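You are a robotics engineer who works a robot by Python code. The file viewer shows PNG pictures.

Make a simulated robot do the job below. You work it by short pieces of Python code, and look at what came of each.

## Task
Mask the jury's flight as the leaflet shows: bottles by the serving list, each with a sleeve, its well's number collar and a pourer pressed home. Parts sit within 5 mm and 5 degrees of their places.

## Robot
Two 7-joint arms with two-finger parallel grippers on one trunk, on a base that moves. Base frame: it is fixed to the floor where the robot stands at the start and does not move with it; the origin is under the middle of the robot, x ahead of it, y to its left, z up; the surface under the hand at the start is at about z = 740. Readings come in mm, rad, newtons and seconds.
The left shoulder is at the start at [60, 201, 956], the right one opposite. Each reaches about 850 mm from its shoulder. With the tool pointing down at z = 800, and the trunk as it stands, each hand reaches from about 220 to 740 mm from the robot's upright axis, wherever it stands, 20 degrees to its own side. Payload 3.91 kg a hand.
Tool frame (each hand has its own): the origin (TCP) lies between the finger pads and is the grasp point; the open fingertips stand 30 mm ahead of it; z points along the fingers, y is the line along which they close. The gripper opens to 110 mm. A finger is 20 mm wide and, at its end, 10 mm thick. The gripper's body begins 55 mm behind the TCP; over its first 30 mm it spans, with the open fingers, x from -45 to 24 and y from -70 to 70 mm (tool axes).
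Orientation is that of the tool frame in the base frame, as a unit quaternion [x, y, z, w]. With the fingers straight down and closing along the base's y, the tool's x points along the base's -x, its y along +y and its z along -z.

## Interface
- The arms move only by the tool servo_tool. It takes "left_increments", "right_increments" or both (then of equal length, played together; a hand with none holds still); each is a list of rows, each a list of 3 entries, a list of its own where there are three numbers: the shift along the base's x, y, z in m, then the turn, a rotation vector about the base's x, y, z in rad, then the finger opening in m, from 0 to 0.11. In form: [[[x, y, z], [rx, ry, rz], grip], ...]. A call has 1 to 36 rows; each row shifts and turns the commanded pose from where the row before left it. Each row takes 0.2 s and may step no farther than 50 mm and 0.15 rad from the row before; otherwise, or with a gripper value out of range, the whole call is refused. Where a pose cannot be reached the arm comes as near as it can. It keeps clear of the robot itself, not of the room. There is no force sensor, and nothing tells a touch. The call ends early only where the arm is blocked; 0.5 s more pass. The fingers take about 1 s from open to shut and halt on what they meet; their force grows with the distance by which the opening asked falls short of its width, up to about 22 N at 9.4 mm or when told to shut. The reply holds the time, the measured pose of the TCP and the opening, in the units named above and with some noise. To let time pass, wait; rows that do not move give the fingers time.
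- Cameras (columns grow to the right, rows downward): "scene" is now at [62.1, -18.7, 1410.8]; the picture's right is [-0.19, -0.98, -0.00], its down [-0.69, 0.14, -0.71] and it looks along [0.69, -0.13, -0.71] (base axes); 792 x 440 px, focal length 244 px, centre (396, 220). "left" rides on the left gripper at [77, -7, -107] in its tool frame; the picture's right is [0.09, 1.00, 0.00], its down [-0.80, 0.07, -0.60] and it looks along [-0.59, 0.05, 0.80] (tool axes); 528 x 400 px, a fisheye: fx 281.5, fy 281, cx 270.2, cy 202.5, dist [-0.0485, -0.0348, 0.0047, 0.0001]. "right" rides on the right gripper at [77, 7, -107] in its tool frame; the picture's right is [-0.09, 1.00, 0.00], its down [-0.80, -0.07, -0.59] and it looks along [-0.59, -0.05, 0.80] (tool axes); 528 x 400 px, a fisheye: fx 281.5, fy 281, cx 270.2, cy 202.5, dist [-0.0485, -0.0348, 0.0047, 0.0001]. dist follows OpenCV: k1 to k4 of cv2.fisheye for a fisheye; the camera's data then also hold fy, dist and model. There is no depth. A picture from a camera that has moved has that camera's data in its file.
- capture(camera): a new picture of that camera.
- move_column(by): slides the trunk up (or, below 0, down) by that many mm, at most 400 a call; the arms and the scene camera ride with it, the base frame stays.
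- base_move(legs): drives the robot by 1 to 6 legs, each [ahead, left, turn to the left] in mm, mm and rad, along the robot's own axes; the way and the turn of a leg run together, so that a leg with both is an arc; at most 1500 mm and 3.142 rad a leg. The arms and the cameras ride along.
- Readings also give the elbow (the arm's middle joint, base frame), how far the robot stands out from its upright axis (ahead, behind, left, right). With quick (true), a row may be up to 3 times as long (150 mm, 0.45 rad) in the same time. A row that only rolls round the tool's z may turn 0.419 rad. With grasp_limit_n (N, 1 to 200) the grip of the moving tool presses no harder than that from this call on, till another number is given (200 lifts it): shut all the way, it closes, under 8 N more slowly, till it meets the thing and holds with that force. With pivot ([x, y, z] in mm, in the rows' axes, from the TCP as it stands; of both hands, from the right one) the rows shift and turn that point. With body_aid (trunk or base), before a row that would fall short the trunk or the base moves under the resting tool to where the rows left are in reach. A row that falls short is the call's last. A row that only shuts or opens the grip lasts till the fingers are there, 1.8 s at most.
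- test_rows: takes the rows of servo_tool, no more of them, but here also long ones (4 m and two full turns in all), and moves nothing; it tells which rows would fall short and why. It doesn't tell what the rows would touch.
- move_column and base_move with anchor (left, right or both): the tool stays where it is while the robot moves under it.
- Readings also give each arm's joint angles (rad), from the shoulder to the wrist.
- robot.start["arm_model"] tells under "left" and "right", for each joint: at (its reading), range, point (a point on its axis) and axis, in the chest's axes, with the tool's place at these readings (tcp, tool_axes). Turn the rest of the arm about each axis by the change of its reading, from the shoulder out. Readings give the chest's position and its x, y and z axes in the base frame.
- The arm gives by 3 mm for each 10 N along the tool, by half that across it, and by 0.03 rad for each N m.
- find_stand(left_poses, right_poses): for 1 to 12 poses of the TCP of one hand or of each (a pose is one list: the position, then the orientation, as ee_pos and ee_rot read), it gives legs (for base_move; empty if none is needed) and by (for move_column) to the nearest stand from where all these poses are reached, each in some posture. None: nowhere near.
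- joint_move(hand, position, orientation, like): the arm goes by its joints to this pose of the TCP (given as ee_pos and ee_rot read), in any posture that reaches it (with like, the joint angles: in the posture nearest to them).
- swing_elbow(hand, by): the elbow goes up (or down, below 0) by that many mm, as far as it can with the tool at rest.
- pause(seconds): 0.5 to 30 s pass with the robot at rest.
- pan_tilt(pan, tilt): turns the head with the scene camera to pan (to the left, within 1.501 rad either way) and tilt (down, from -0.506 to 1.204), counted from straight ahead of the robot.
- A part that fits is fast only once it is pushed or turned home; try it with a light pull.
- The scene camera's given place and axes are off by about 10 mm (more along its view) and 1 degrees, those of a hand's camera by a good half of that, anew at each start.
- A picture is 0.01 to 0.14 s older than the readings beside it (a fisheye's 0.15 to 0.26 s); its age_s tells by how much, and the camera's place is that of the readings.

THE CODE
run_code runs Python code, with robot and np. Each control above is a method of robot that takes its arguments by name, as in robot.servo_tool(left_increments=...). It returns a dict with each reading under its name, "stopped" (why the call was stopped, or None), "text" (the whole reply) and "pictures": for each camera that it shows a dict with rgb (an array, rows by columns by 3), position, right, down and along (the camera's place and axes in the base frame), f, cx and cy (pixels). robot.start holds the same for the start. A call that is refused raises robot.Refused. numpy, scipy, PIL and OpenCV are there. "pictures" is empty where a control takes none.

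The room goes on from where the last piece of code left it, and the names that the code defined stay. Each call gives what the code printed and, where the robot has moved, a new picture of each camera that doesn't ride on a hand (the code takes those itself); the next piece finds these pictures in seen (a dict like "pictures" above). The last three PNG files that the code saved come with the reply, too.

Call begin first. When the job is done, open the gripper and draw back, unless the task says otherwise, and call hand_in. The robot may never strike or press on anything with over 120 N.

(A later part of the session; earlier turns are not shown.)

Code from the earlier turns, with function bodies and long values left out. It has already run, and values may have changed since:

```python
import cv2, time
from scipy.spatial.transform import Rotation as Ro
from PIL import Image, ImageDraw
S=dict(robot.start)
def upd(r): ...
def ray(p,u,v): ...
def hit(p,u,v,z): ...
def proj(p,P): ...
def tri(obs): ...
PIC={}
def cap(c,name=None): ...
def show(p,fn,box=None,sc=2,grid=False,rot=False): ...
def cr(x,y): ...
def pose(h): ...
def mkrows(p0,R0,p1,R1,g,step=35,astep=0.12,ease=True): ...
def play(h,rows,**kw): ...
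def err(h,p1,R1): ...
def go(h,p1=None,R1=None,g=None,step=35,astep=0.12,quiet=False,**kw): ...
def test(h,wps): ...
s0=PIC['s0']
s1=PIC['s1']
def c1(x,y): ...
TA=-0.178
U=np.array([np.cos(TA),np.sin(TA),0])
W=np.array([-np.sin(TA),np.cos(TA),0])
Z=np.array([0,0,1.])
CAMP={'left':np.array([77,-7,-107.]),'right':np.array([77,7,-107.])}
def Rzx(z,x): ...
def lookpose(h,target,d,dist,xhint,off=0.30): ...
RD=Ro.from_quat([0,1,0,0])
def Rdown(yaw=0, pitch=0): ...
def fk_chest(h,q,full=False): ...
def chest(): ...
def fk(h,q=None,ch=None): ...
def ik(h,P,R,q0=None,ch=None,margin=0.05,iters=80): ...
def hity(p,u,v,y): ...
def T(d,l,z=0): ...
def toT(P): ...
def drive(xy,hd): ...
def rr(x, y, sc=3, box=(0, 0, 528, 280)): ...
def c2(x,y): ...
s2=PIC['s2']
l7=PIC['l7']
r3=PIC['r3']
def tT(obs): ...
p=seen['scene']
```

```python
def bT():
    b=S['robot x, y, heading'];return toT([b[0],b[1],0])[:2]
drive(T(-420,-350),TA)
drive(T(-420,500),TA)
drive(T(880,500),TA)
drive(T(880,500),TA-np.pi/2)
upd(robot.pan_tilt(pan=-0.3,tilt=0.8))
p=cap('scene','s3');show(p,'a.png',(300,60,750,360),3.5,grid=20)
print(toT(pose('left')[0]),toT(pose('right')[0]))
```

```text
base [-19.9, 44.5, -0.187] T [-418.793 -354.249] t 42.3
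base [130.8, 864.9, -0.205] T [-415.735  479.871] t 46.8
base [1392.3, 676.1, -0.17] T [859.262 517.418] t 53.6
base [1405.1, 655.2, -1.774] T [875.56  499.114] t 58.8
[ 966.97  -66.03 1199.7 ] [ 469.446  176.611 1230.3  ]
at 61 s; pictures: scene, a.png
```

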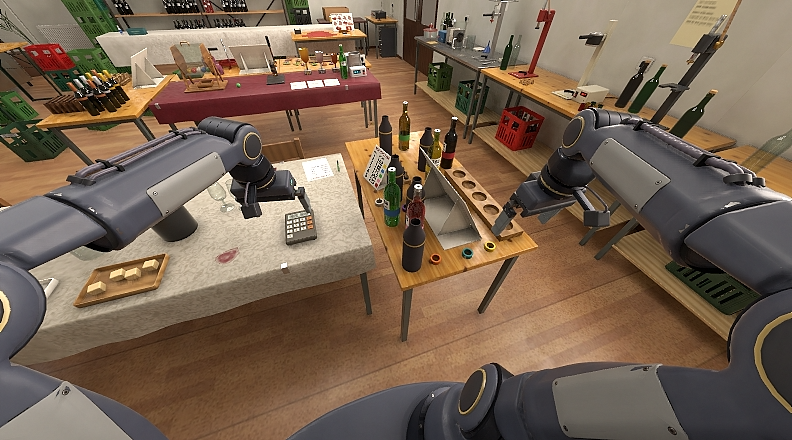

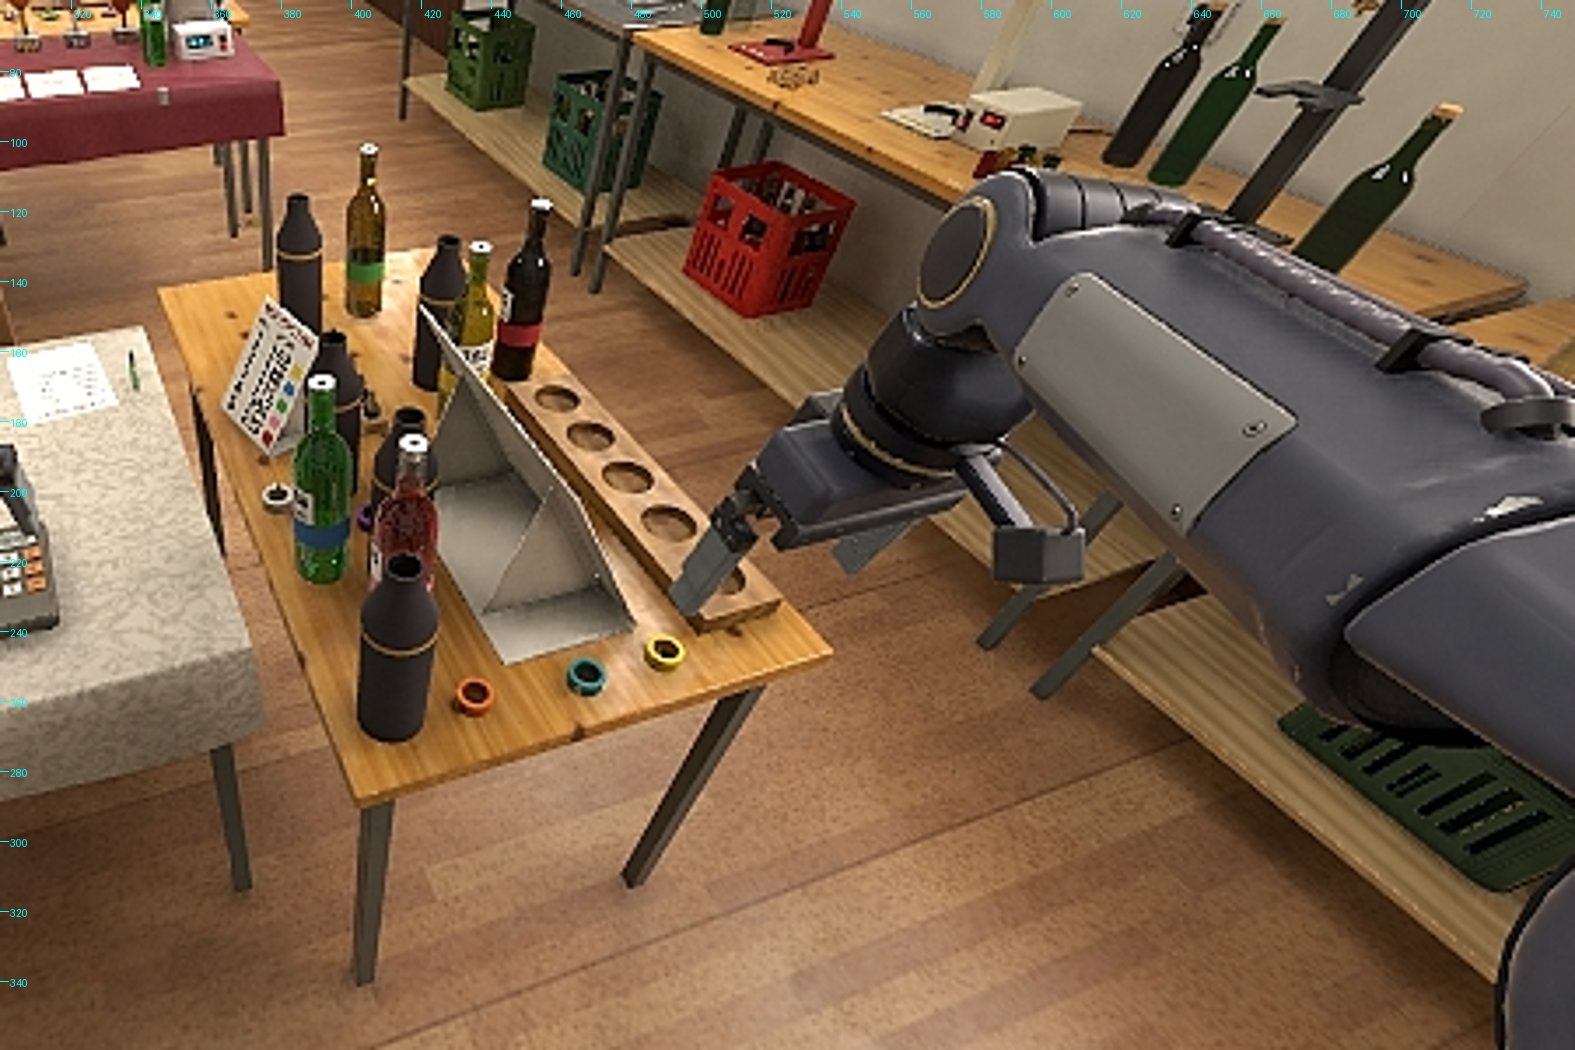

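```python
drive(T(950,500),TA-np.pi/2)
drive(T(950,120),TA-np.pi/2)
tgt=T(560,-695,825); camp=T(770,-560,1010)
d=tgt-camp
p1,R1=lookpose('left',tgt,d,np.linalg.norm(d),-Z)
print(toT(p1),toT(pose('left')[0]))
r=test('left',[(p1+[0,0,200],R1),(p1,R1)])
q,e=ik('left',p1,R1);print(q,e,toT(fk('left',q)[2]))
```

```text
base [1478.0, 642.5, -1.747] T [949.557 499.523] t 62.6
base [1414.6, 272.5, -1.747] T [952.671 124.143] t 65.0
[ 668.317 -633.689  969.288] [1055.237 -430.155 1201.6  ]
left hand would fall short: row 1, 2 (row 1: joint 4 at its end (1 is at the shoulder); short by 169.0 mm and 0.349 rad; no clear posture reaches the last pose from here; it does with the base 200.0 mm ahead and 0.0 to the left; with body_aid the robot looks for a place from which the rows are in reach)
[-0.498  1.739  0.508  0.085 -0.519  0.822 -0.522] 0.277952404633342 [[1098.289   69.709  985.235]
 [1153.525   70.143 1136.357]
 [1103.319  -17.998 1136.939]
 [ 986.267 -223.612 1138.168]
 [ 931.717 -306.993 1132.914]
 [ 815.709 -484.319 1121.799]
 [ 778.571 -513.777 1070.293]]
at 65 s; pictures: scene
```

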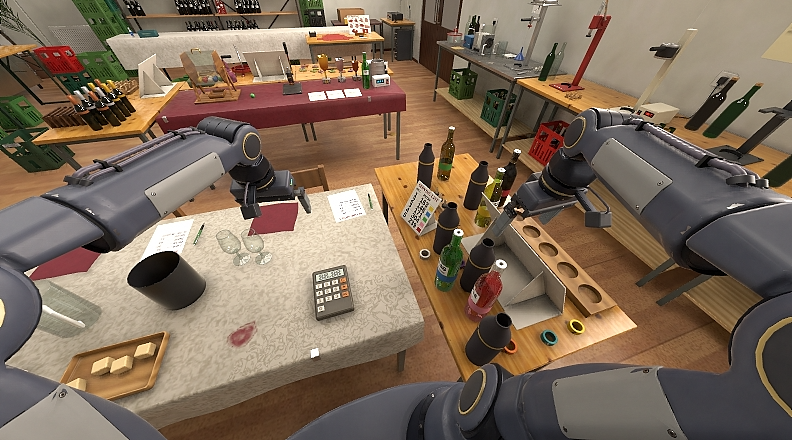

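```python
drive(T(955,65),TA-np.pi/2)
tgt=T(560,-695,825); camp=T(810,-520,1000)
d=tgt-camp
p1,R1=lookpose('left',tgt,d,np.linalg.norm(d),-Z)
print(toT(p1),toT(pose('left')[0]))
r=test('left',[(p1+[0,0,100],R1),(p1,R1)])
q,e=ik('left',p1,R1);print(q,e,toT(fk('left',q)[2]))
```

```text
base [1404.4, 220.7, -1.749] T [951.804  71.355] t 66.6
[ 708.105 -599.871  974.211] [1057.137 -490.979 1202.2  ]
every row is in reach
[-0.392  1.549  0.541  0.547 -0.668  0.635 -0.306] 0.0006567305303546503 [[1098.945   10.866  985.294]
 [1154.183   11.139 1136.417]
 [1118.932  -82.724 1151.804]
 [1036.754 -301.69  1187.568]
 [ 968.299 -371.388 1167.291]
 [ 822.709 -519.616 1124.224]
 [ 783.66  -547.003 1072.99 ]]
at 67 s; pictures: scene
```

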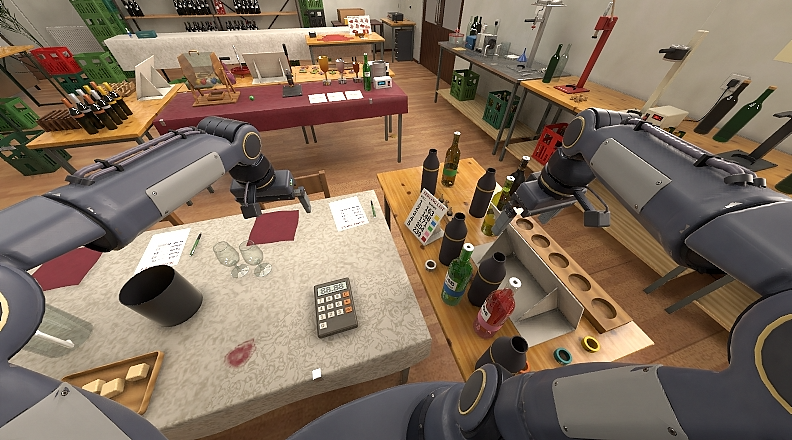

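```python
go('left',p1+[0,0,130]+U*60,R1);go('left',p1,R1)
p=cap('left','l8');show(p,'a.png',(150,20,400,200),6,rot=True);show(p,'b.png',(0,0,528,280),3,rot=True)
```

```text
left at [1101.4 -409.8 1102.1] err [3.4 2.4 2.1] [-0.002  0.006 -0.002] w 110.0 t 69.2
left at [1047.8 -394.   976.9] err [-2.1 -2.8 -2.7] [ 0.003 -0.004 -0.003] w 110.0 t 70.8
at 71 s; pictures: scene, a.png, b.png
```

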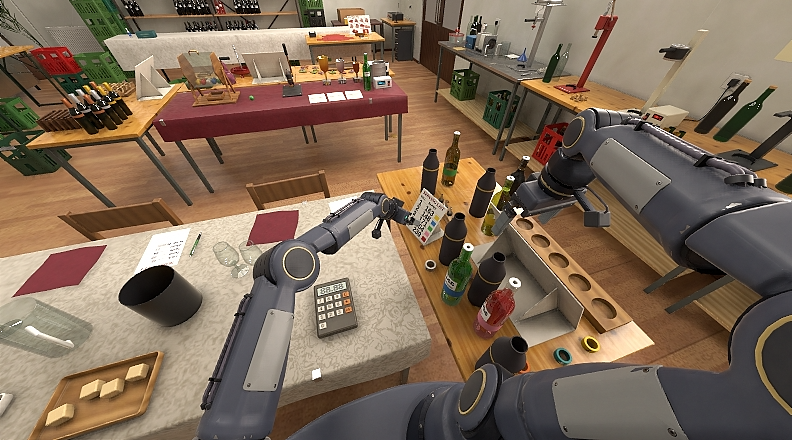

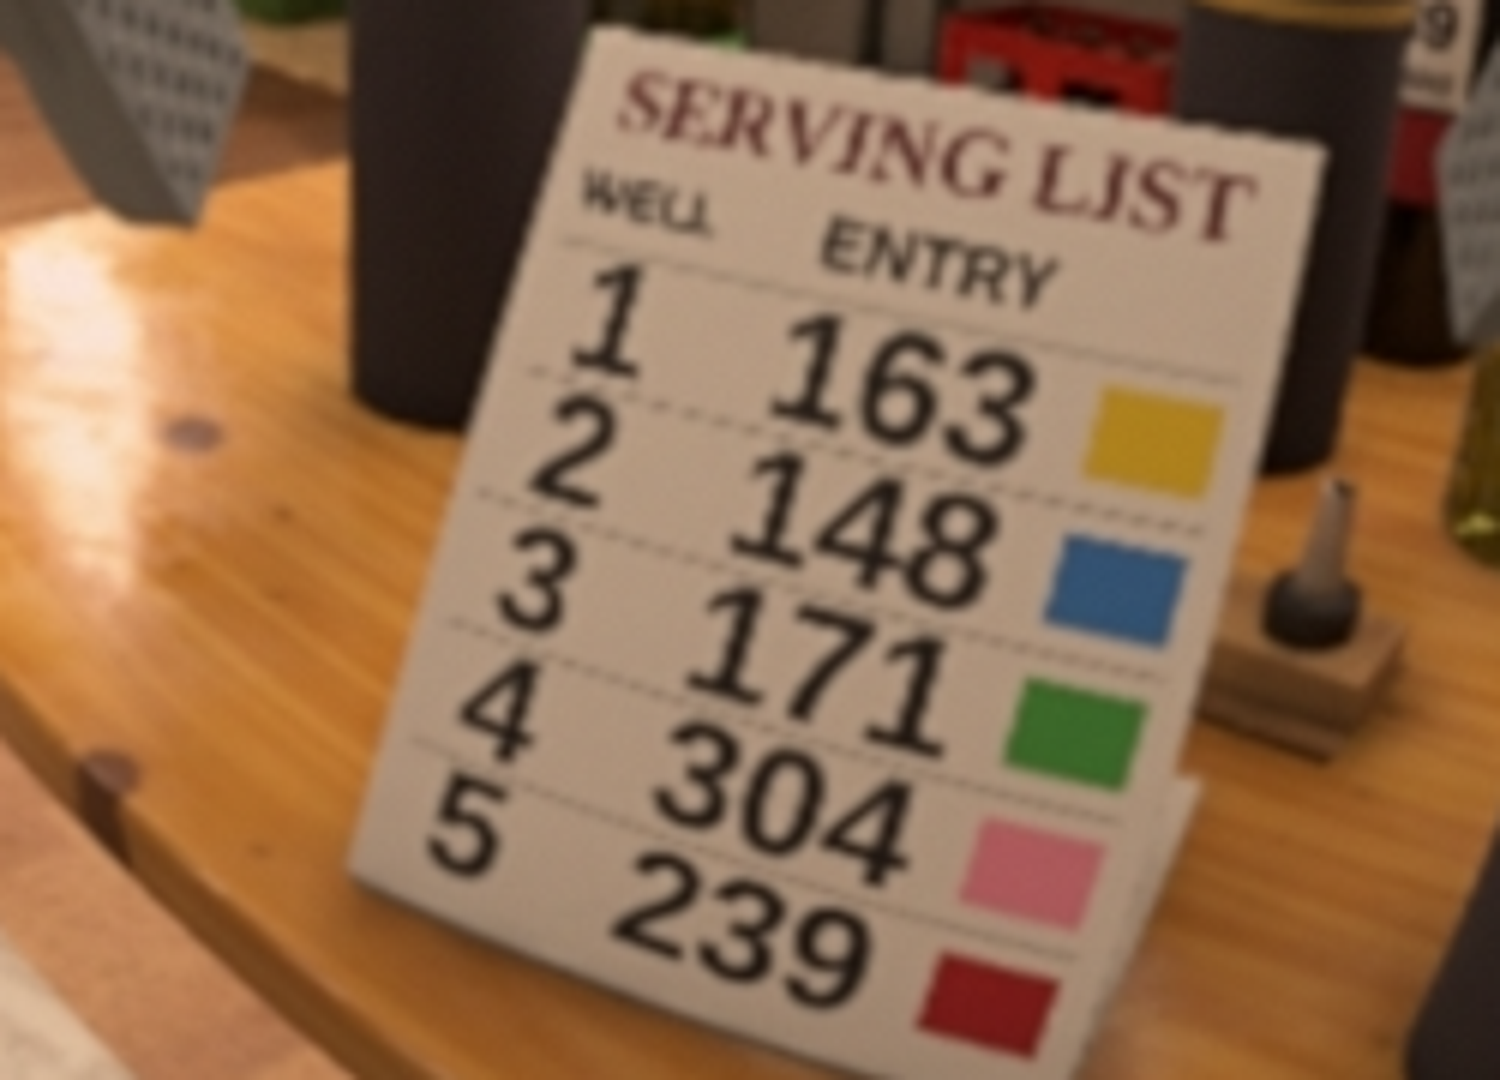

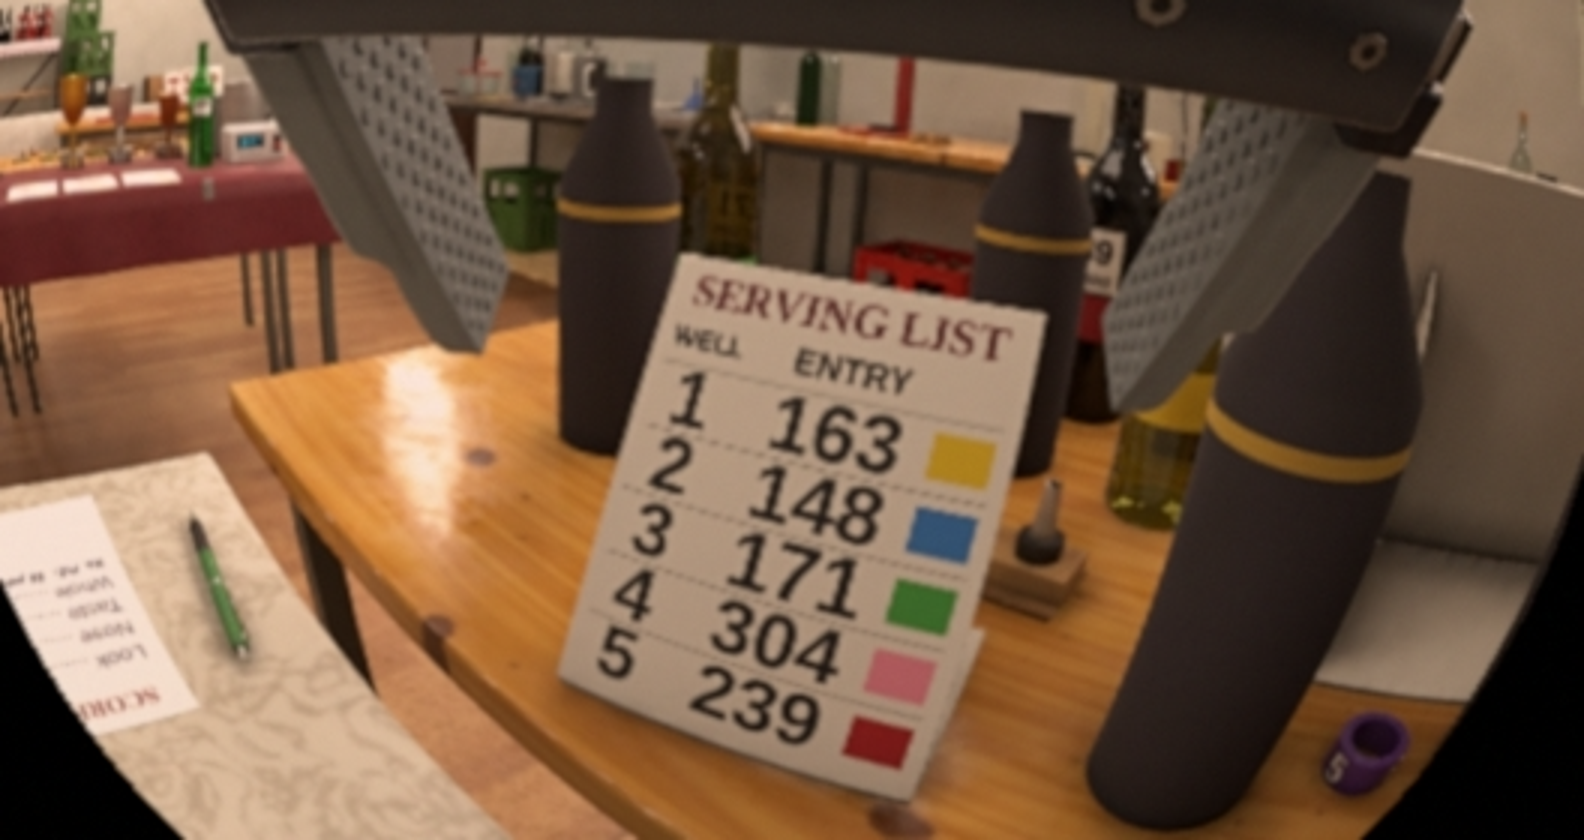

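```python
tgt=T(540,-300,900); camp=T(900,-300,1040)
d=tgt-camp
p1,R1=lookpose('left',tgt,d,np.linalg.norm(d),-Z)
pm=T(830,-470,1050)
print(toT(p1),toT(pose('left')[0]))
r=test('left',[(pm,pose('left')[1]),(p1,R1)])
q,e=ik('left',p1,R1);print(q,e,toT(fk('left',q)[2]))
if 'every row' in r['text']:
    go('left',pm);go('left',p1,R1)
    p=cap('left','l9');show(p,'b.png',(0,0,528,280),3,rot=True)
```

```text
[ 768.321 -307.    1033.791] [ 709.679 -596.772  976.9  ]
every row is in reach
[-0.062  1.009  0.743  1.855 -0.615  0.198 -0.549] 1.2408877604500663e-05 [[1099.502   10.23   983.97 ]
 [1154.616   10.408 1135.138]
 [1168.545  -75.212 1187.72 ]
 [1201.076 -274.979 1310.25 ]
 [1114.021 -285.238 1262.593]
 [ 928.858 -307.072 1161.292]
 [ 874.06  -307.095 1117.734]]
left at [1191.3 -292.4 1047.7] err [-2.6  1.9  2.3] [ 0.    -0.001 -0.   ] w 110.0 t 72.7
left at [1156.6 -118.4 1034.9] err [ 0.2 -0.8 -1.1] [0.002 0.    0.001] w 110.0 t 74.5
at 75 s; pictures: scene, b.png
```

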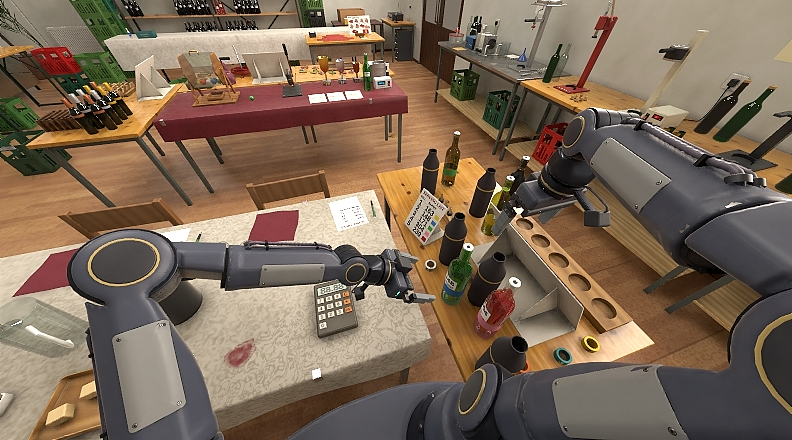

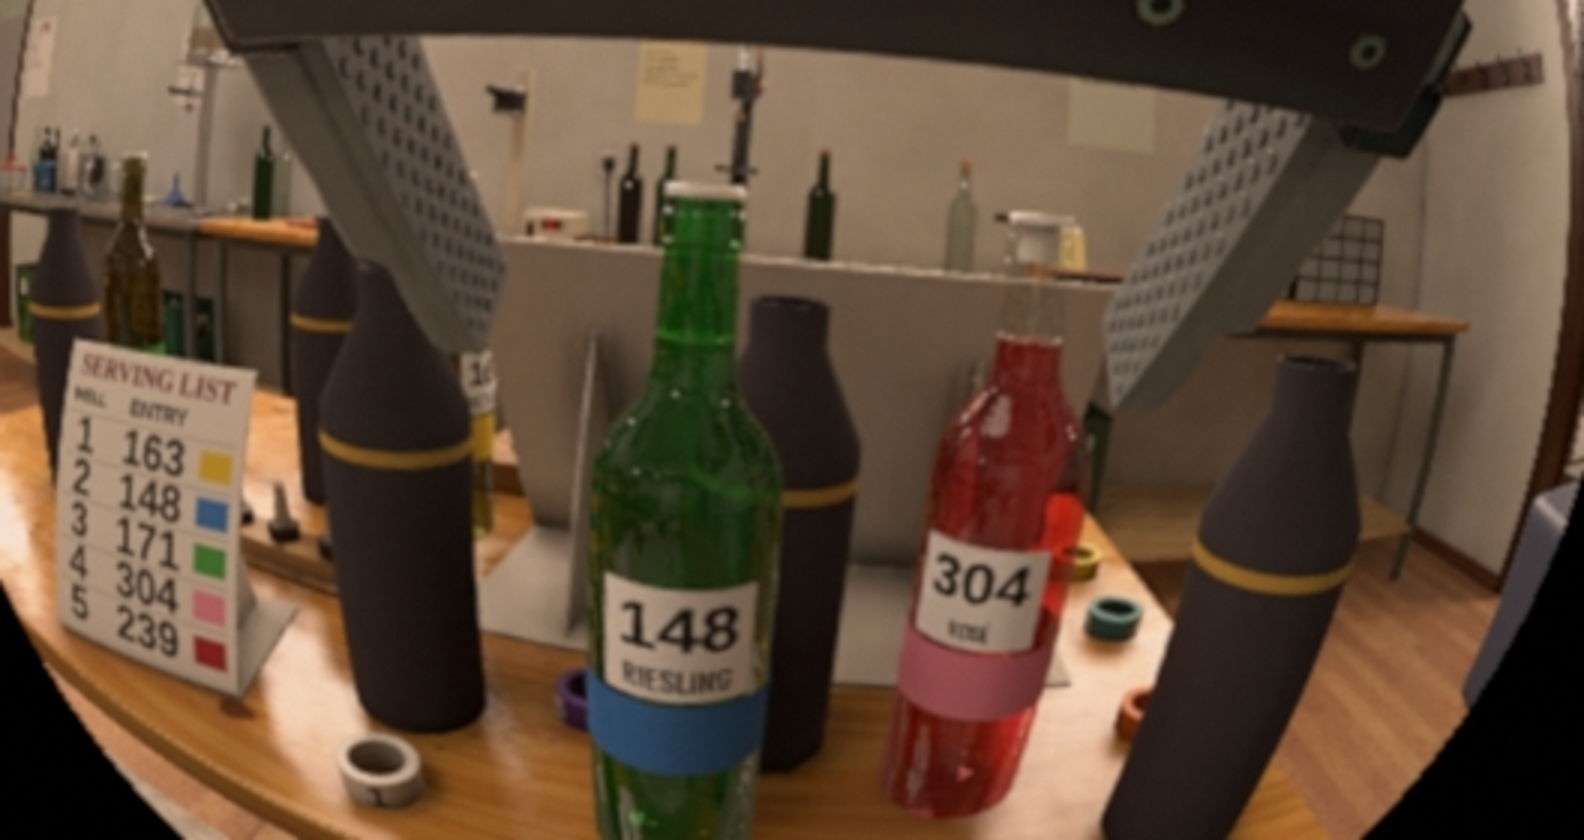

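```python
HD=TA-np.pi/2
print(toT(hit(seen['scene'],336,305,770)))
CAL={'left':[],'right':[]}
cc=T(920,-430,755)
def calposes(h,cc,base_yaw,specs):
    out=[]
    for yaw,pitch,roll,dist in specs:
        R=Ro.from_rotvec([0,0,base_yaw+yaw])*Ro.from_rotvec([roll,-pitch,0])*RD
        d=R.apply([-np.sin(0.3),0,np.cos(0.3)])
        out.append((cc-d*dist-R.apply(CAMP[h]),R))
    return out
specs=[(0,0,0,300),(0,0.35,0,300),(0,-0.3,0,300),(0,0,0.35,300),(0,0,-0.35,300),(-0.9,0,0,260),(-1.6,-0.1,0,280),(-0.8,0.1,0,380),(0.7,0,0,260),(1.3,-0.1,0,300),(0.1,0,0,230),(0,0,0,400)]
cp=calposes('left',cc,HD,specs)
for p1,R1 in cp: print(np.round(toT(p1)),end=' ')
r=test('left',[(T(900,-330,1050),cp[0][1])]+cp[:6])
```

```text
[1016.357 -416.418  770.   ]
[ 927. -418.  935.] [ 927. -357.  920.] [ 927. -472.  930.] [ 865. -418.  926.] [ 988. -418.  921.] [ 924. -436.  896.] [ 909. -437.  915.] [ 968. -393. 1006.] [ 925. -426.  896.] [ 928. -425.  935.] [ 928. -438.  868.] [ 927. -389. 1030.] every row is in reach
at 75 s; pictures: scene
```

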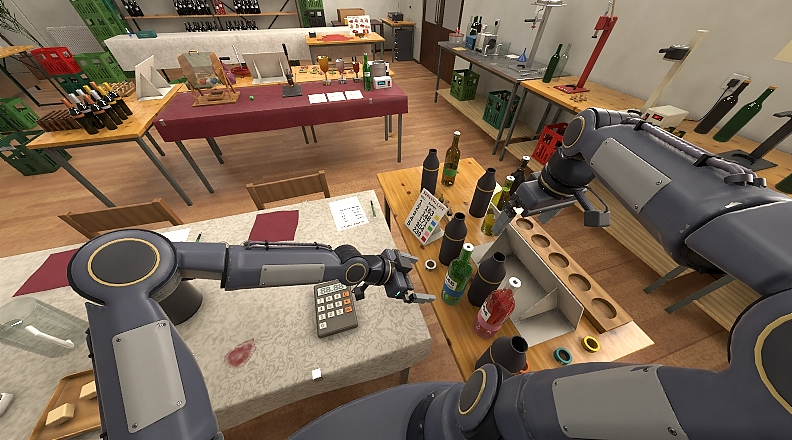

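```python
cc=T(985,-420,765)
cp=calposes('left',cc,HD,specs)
go('left',T(960,-380,1040),cp[0][1],quiet=True)
for p1,R1 in cp:
    r=go('left',p1,R1,quiet=True,astep=0.14)
    if r['stopped']: break
    upd(robot.pause(seconds=0.5))
    CAL['left'].append(cap('left'))
def mosaic(ps,fn,n=4,sc=0.8,box=(0,0,528,270)):
    ims=[Image.fromarray(p['rgb']).crop(box) for p in ps];w,h=ims[0].size
    M=Image.new('RGB',(w*n,h*((len(ims)+n-1)//n)))
    for i,im in enumerate(ims): M.paste(im,(w*(i%n),h*(i//n)))
    M.resize((int(M.width*sc),int(M.height*sc)),Image.LANCZOS).save(fn)
mosaic(CAL['left'],'a.png')
```

```text
left at [1353.7 -311.3  940.2] err [-4.2  0.  -0.2] [-0.002 -0.003 -0.005] w 110.0 t 84.2
at 106 s; pictures: scene, a.png
```

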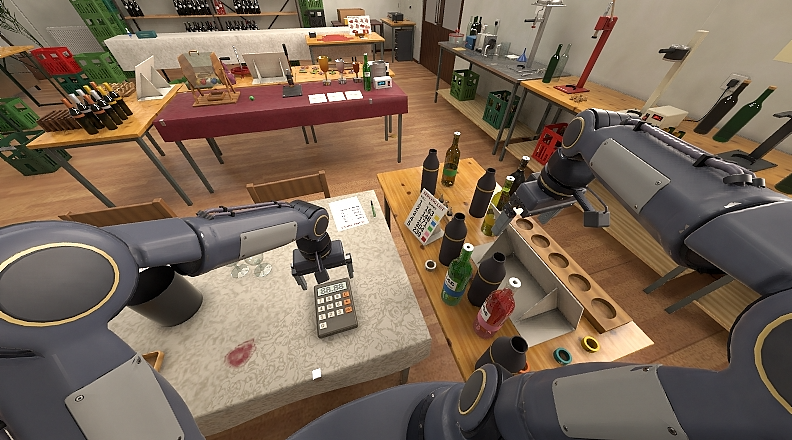

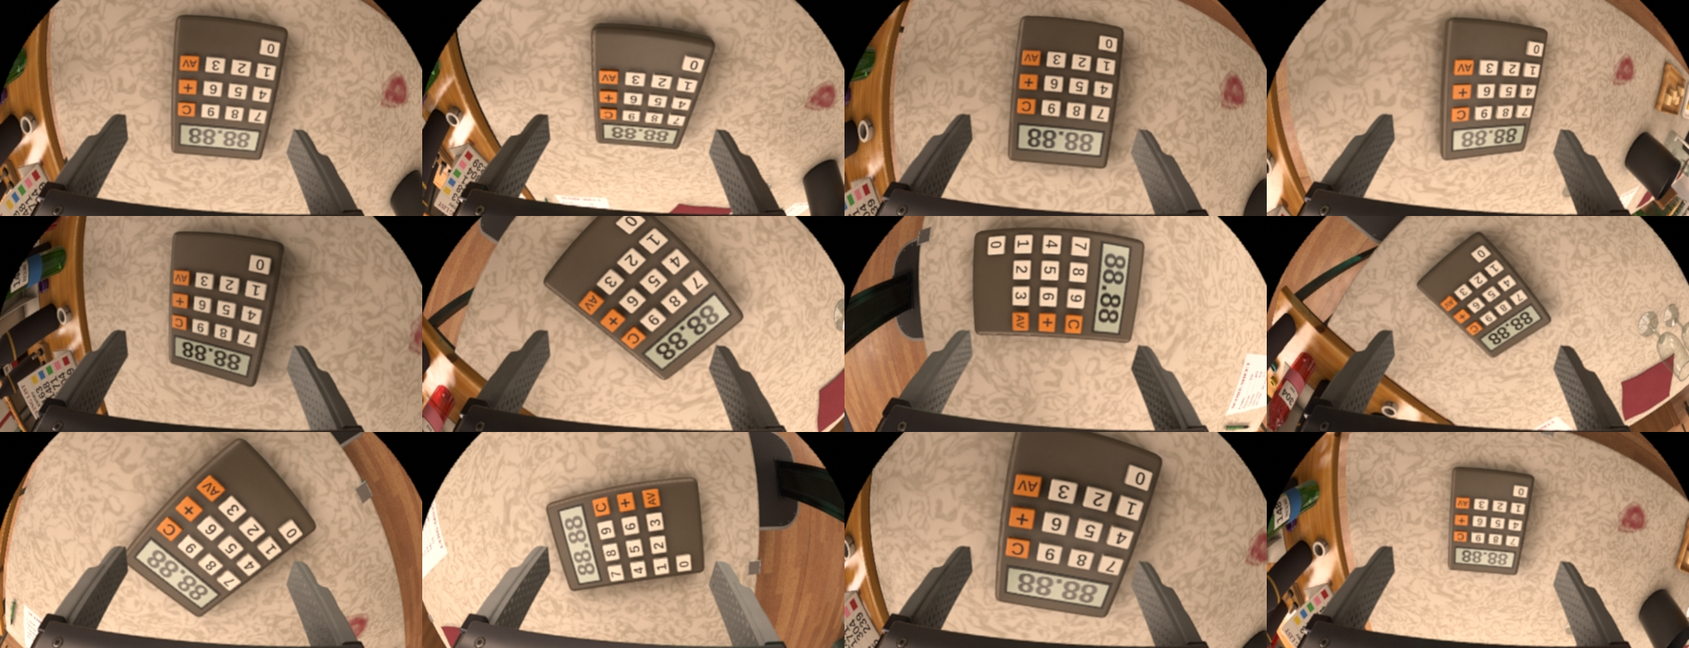

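```python
go('left',T(1150,-380,1200),Rdown(HD,0),quiet=True)
go('left',T(1350,-250,1230),Rdown(HD+0.4,0),quiet=True)
specsR=[(0,0,0,300),(0,0.35,0,300),(0,-0.25,0,300),(0,0,0.35,300),(0,0,-0.35,300),(0.9,0,0,260),(1.6,-0.1,0,280),(0.8,0.1,0,380),(-0.7,0,0,260),(-1.3,-0.1,0,300),(0.1,0,0,230),(0,0,0,400)]
cp=calposes('right',cc,HD,specsR)
r=test('right',[(T(900,-380,1220),cp[0][1])]+cp[:6])
if 'every row' in r['text']:
  go('right',T(900,-380,1220),cp[0][1],quiet=True)
  for p1,R1 in cp:
    r=go('right',p1,R1,quiet=True,astep=0.14)
    if r['stopped']: break
    upd(robot.pause(seconds=0.5))
    CAL['right'].append(cap('right'))
  mosaic(CAL['right'],'a.png')
```

```text
left at [1520.9 -259.9 1196.2] err [-1.4  1.3  3.8] [-0.006 -0.002 -0.001] w 110.0 t 108.4
every row is in reach
at 142 s; pictures: scene, a.png
```

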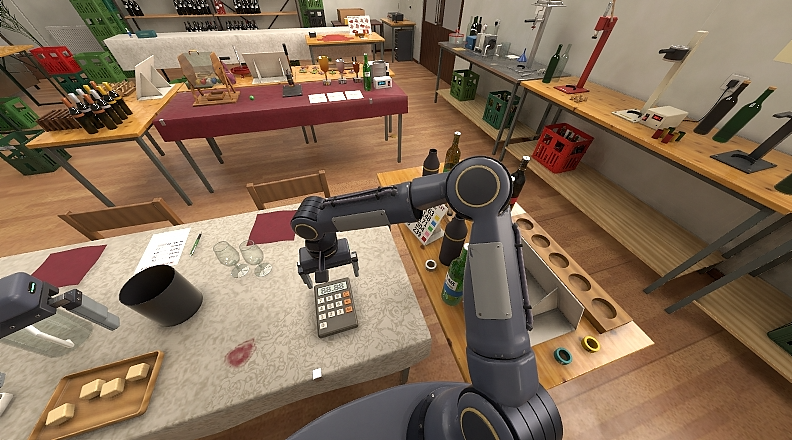

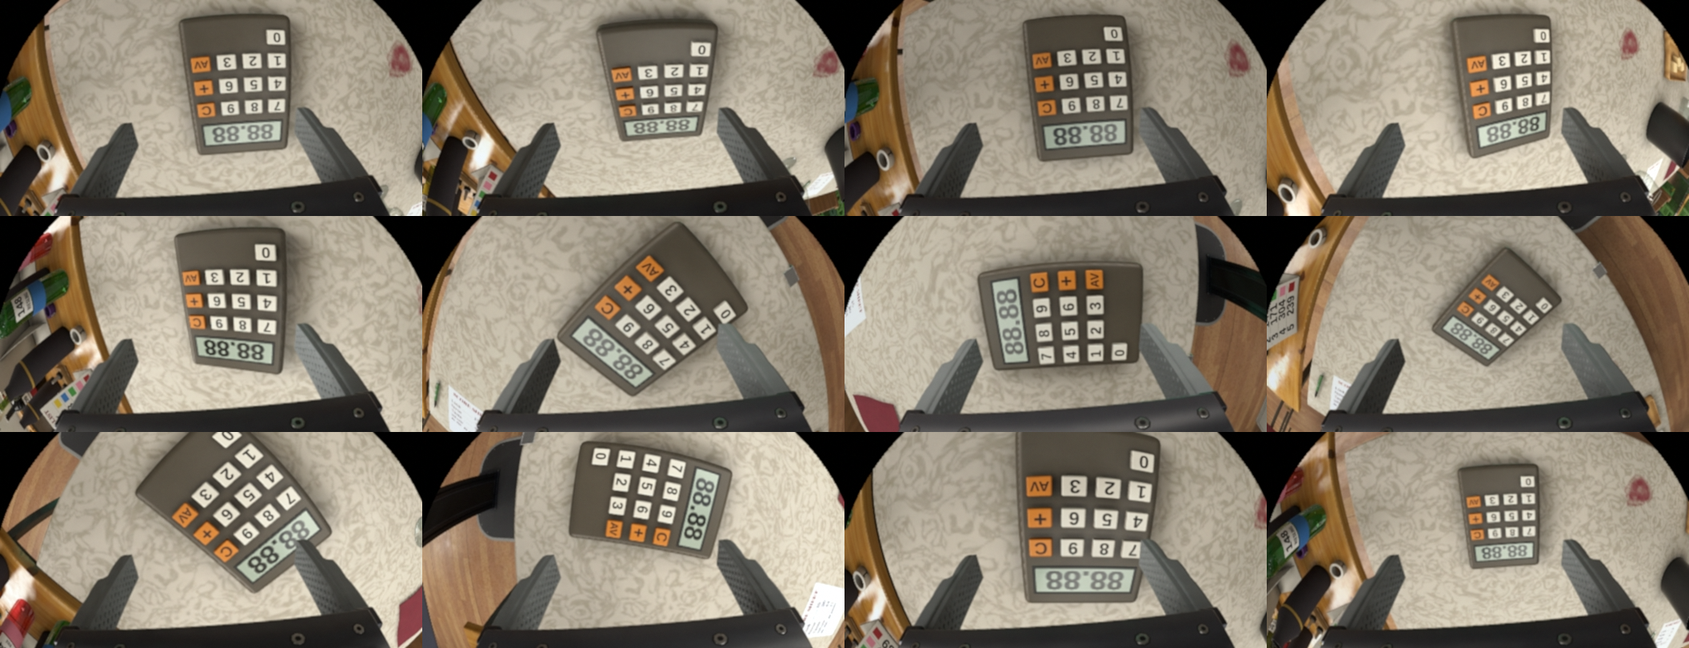

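```python
from scipy.sparse import lil_matrix
def ortho(p,c,half,res,ax=(None,None)):
    e1=-W if ax[0] is None else ax[0]; e2=-U if ax[1] is None else ax[1]
    hx,hy=(half,half) if np.isscalar(half) else half
    a=np.arange(-hx,hx,res);b=np.arange(-hy,hy,res)
    G=np.asarray(c)+a[None,:,None]*e1+b[:,None,None]*e2
    uv=proj(p,G).astype(np.float32)
    return cv2.remap(p['rgb'],uv[...,0],uv[...,1],cv2.INTER_CUBIC),G,uv
def handmask(h):
    m=np.zeros((400,528),np.uint8);cv2.circle(m,(270,202),255,255,-1)
    if h=='left':
        m[238:]=0;cv2.fillPoly(m,[np.array([(50,240),(135,135),(168,135),(168,185),(130,250)])],0);cv2.fillPoly(m,[np.array([(352,155),(385,150),(465,250),(385,260),(350,195)])],0)
    else:
        m[214:]=0;cv2.fillPoly(m,[np.array([(70,240),(145,145),(175,145),(182,185),(150,250)])],0);cv2.fillPoly(m,[np.array([(362,125),(392,125),(480,220),(395,235),(360,165)])],0)
    m[:3]=0
    return m
sift=cv2.SIFT_create(contrastThreshold=0.012)
allp=CAL['left']+CAL['right'];F=[]
for p in allp:
    im,G,uv=ortho(p,T(985,-420,760),260,0.8)
    m=cv2.remap(handmask(p['cam']),uv[...,0],uv[...,1],cv2.INTER_NEAREST);m=cv2.erode(m,np.ones((9,9)))
    g=cv2.createCLAHE(2.0,(6,6)).apply(cv2.cvtColor(im,cv2.COLOR_RGB2GRAY))
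    kp,de=sift.detectAndCompute(g,m)
    xy=np.array([k.pt for k in kp])-0.25
    _,iu=np.unique(np.round(xy,1),axis=0,return_index=True)
    from scipy.ndimage import map_coordinates
    px=np.stack([map_coordinates(uv[...,i],[xy[:,1],xy[:,0]],order=1) for i in (0,1)],1)
    F.append((xy,de,px))
print([len(f[0]) for f in F])
par={}
def find(a):
    while par.setdefault(a,a)!=a: par[a]=par[par[a]];a=par[a]
    return a
bf=cv2.BFMatcher()
for i in range(len(F)):
    for j in range(i):
        ms=[m[0] for m in bf.knnMatch(F[i][1],F[j][1],k=2) if m[0].distance<0.65*m[1].distance]
        ms=[m for m in ms if np.linalg.norm(F[i][0][m.queryIdx]-F[j][0][m.trainIdx])<35]
        for m in ms: par[find((i,m.queryIdx))]=find((j,m.trainIdx))
tr={}
for a in list(par): tr.setdefault(find(a),[]).append(a)
tracks=[t for t in tr.values() if len(t)>=5 and len({a[0] for a in t})==len(t)]
print(len(tracks),sum(map(len,tracks)))
```

```text
[1957, 2126, 1925, 1999, 1900, 2096, 1860, 2440, 2076, 2029, 1599, 2442, 1806, 1919, 1723, 1753, 1612, 1820, 1591, 2301, 1857, 1732, 1457, 2103]
2469 23525
at 142 s; pictures: none, as the robot has not moved
```

```python
def camM(p): return np.stack([p['right'],p['down'],p['along']],1)
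def orth(M):
    u,s,v=np.linalg.svd(M);return u@v
def corr(p,x):
    M=orth(camM(p));q=dict(p);q['position']=p['position']+M@x[:3];M2=M@Ro.from_rotvec(x[3:6]).as_matrix()
    q['right'],q['down'],q['along']=M2.T;return q
tracks=sorted(tracks,key=lambda t:-len(t))[:400]
X0=np.array([tri([(allp[i],*F[i][2][k]) for i,k in t])[0] for t in tracks])
oi=np.array([i for t in tracks for i,k in t]);oj=np.array([j for j,t in enumerate(tracks) for a in t]);ouv=np.array([F[i][2][k] for t in tracks for i,k in t])
NP=len(allp);sg=np.array([.5,.5,.5,.0012,.0012,.0012])
def res(x):
    X=x[12+6*NP:].reshape(-1,3);out=np.zeros((len(oi),2))
    for i,p in enumerate(allp):
        c=x[:6] if p['cam']=='left' else x[6:12]
        q=corr(p,c*sg+x[12+6*i:18+6*i]*sg);m=oi==i
        out[m]=proj(q,X[oj[m]])-ouv[m]
    return np.r_[out.ravel()/0.4,x[12:12+6*NP]]
def gn(res,x,sp,iters=8,nobs=None):
    from scipy.optimize._numdiff import approx_derivative,group_columns
    import scipy.sparse as sps, scipy.sparse.linalg as spl
    g=group_columns(sp)
    for it in range(iters):
        r=res(x);J=approx_derivative(res,x,method='2-point',abs_step=1e-3,sparsity=(sp,g),f0=r).tocsr()
        w=np.ones(len(r));w[:nobs]=1/(1+(r[:nobs]/2)**2)
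        A=(J.T@sps.diags(w)@J+1e-6*sps.eye(len(x))).tocsc();x=x-spl.spsolve(A,J.T@(w*r))
    return x,A
x0=np.r_[np.zeros(12+6*NP),X0.ravel()]
sp=lil_matrix((2*len(oi)+6*NP,len(x0)),dtype=int)
for n,(i,j) in enumerate(zip(oi,oj)):
    c=0 if allp[i]['cam']=='left' else 6
    for k in (0,1):
        sp[2*n+k,c:c+6]=1;sp[2*n+k,12+6*i:18+6*i]=1;sp[2*n+k,12+6*NP+3*j:15+6*NP+3*j]=1
for k in range(6*NP): sp[2*len(oi)+k,12+k]=1
x,A=gn(res,x0,sp.tocsr(),12,2*len(oi))
r=res(x)[:2*len(oi)]*.4
print('median px',np.median(abs(r)),'before',np.median(abs(res(x0)[:2*len(oi)]*.4)))
CC={'left':x[:6]*sg,'right':x[6:12]*sg};print({k:np.round(v,4).tolist() for k,v in CC.items()})
print('sd',np.sqrt(np.diag(np.linalg.inv(A.toarray()))[:12])*np.r_[sg,sg])
print('per-pic rms',x[12:12+6*NP].reshape(-1,6).std(0))
print(np.percentile(x[12+6*NP:].reshape(-1,3)[:,2],[5,25,50,75,95]))
```

```text
median px 0.09712556595977162 before 1.9906768397351584
{'left': [4.8364, 0.0835, 10.9629, -0.0028, 0.0063, -0.0121], 'right': [1.0852, 4.1461, 8.6324, -0.0086, 0.0024, 0.008]}
sd [0.237 0.439 0.802 0.001 0.001 0.001 0.237 0.447 0.806 0.001 0.001 0.001]
per-pic rms [0.75  1.017 1.359 0.674 0.794 0.624]
[760.041 760.443 760.748 761.275 795.791]
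at 142 s; pictures: none, as the robot has not moved
```

```python
_cap=cap
def cap(c,name=None,wait=True):
    if wait and c!='scene': upd(robot.pause(seconds=0.5))
    p=_cap(c)
    if c in CC: p=corr(p,CC[c])
    if name: PIC[name]=p
    return p
for k,p in list(PIC.items()):
    if p.get('cam') in CC: PIC[k]=corr(p,CC[p['cam']])
import pickle
def circ(c,r,n=72,a0=0,a1=2*np.pi,R=None):
    a=np.linspace(a0,a1,n,endpoint=False);v=np.stack([np.cos(a),np.sin(a),0*a],1)*r
    if R is not None: v=R.apply(v)
    return np.asarray(c)+v
def view(p,P,half=50,sc=6,curves=(),rot=True):
    uv=proj(p,P) if len(P)==3 else np.array(P);u,v=int(round(uv[0])),int(round(uv[1]))
    hx,hy=(half,half) if np.isscalar(half) else half
    box=(u-hx,v-hy,u+hx,v+hy)
    im=Image.fromarray(p['rgb']).crop(box).resize((int(2*hx*sc),int(2*hy*sc)),Image.BICUBIC);d=ImageDraw.Draw(im)
    cols=[(0,255,255),(255,0,255),(255,255,0),(0,255,0),(255,80,0),(80,80,255)]
    for i,cv in enumerate(curves):
        q=(proj(p,np.atleast_2d(cv))+.5-box[:2])*sc
        for a,b in q: d.ellipse([a-1.2,b-1.2,a+1.2,b+1.2],fill=cols[i%6])
    if rot and p.get('cam')!='scene': im=im.rotate(180)
    return im
def sheet(ims,fn,n=3):
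    w=max(i.width for i in ims);h=max(i.height for i in ims);n=min(n,len(ims))
    M=Image.new('RGB',(w*n,h*((len(ims)+n-1)//n)))
    for i,im in enumerate(ims): M.paste(im,(w*(i%n),h*(i//n)))
    M.save(fn)
go('right',T(900,-380,1150),Rdown(HD,0),quiet=True)
ps=[]
for P,yaw in [((580,-345,1140),0.0),((520,-215,1130),-0.5),((574,-341,1110),-0.7)]:
    go('right',T(*P),Rdown(HD+yaw,0),quiet=True);ps.append(cap('right'))
g0=T(574,-341,1040);r0=T(520,-207,1040)
sheet([view(p,c,60,5,[circ(c,15,24)]) for c in (g0,r0) for p in ps],'a.png');show(ps[-1],'b.png',(0,0,528,280),3,rot=True)
```

```text
right at [ 967.2 -120.4 1137.5] err [-2.5 -2.8  2.5] [-0.003  0.     0.001] w 110.0 t 147.2
at 152 s; pictures: scene, a.png, b.png
```

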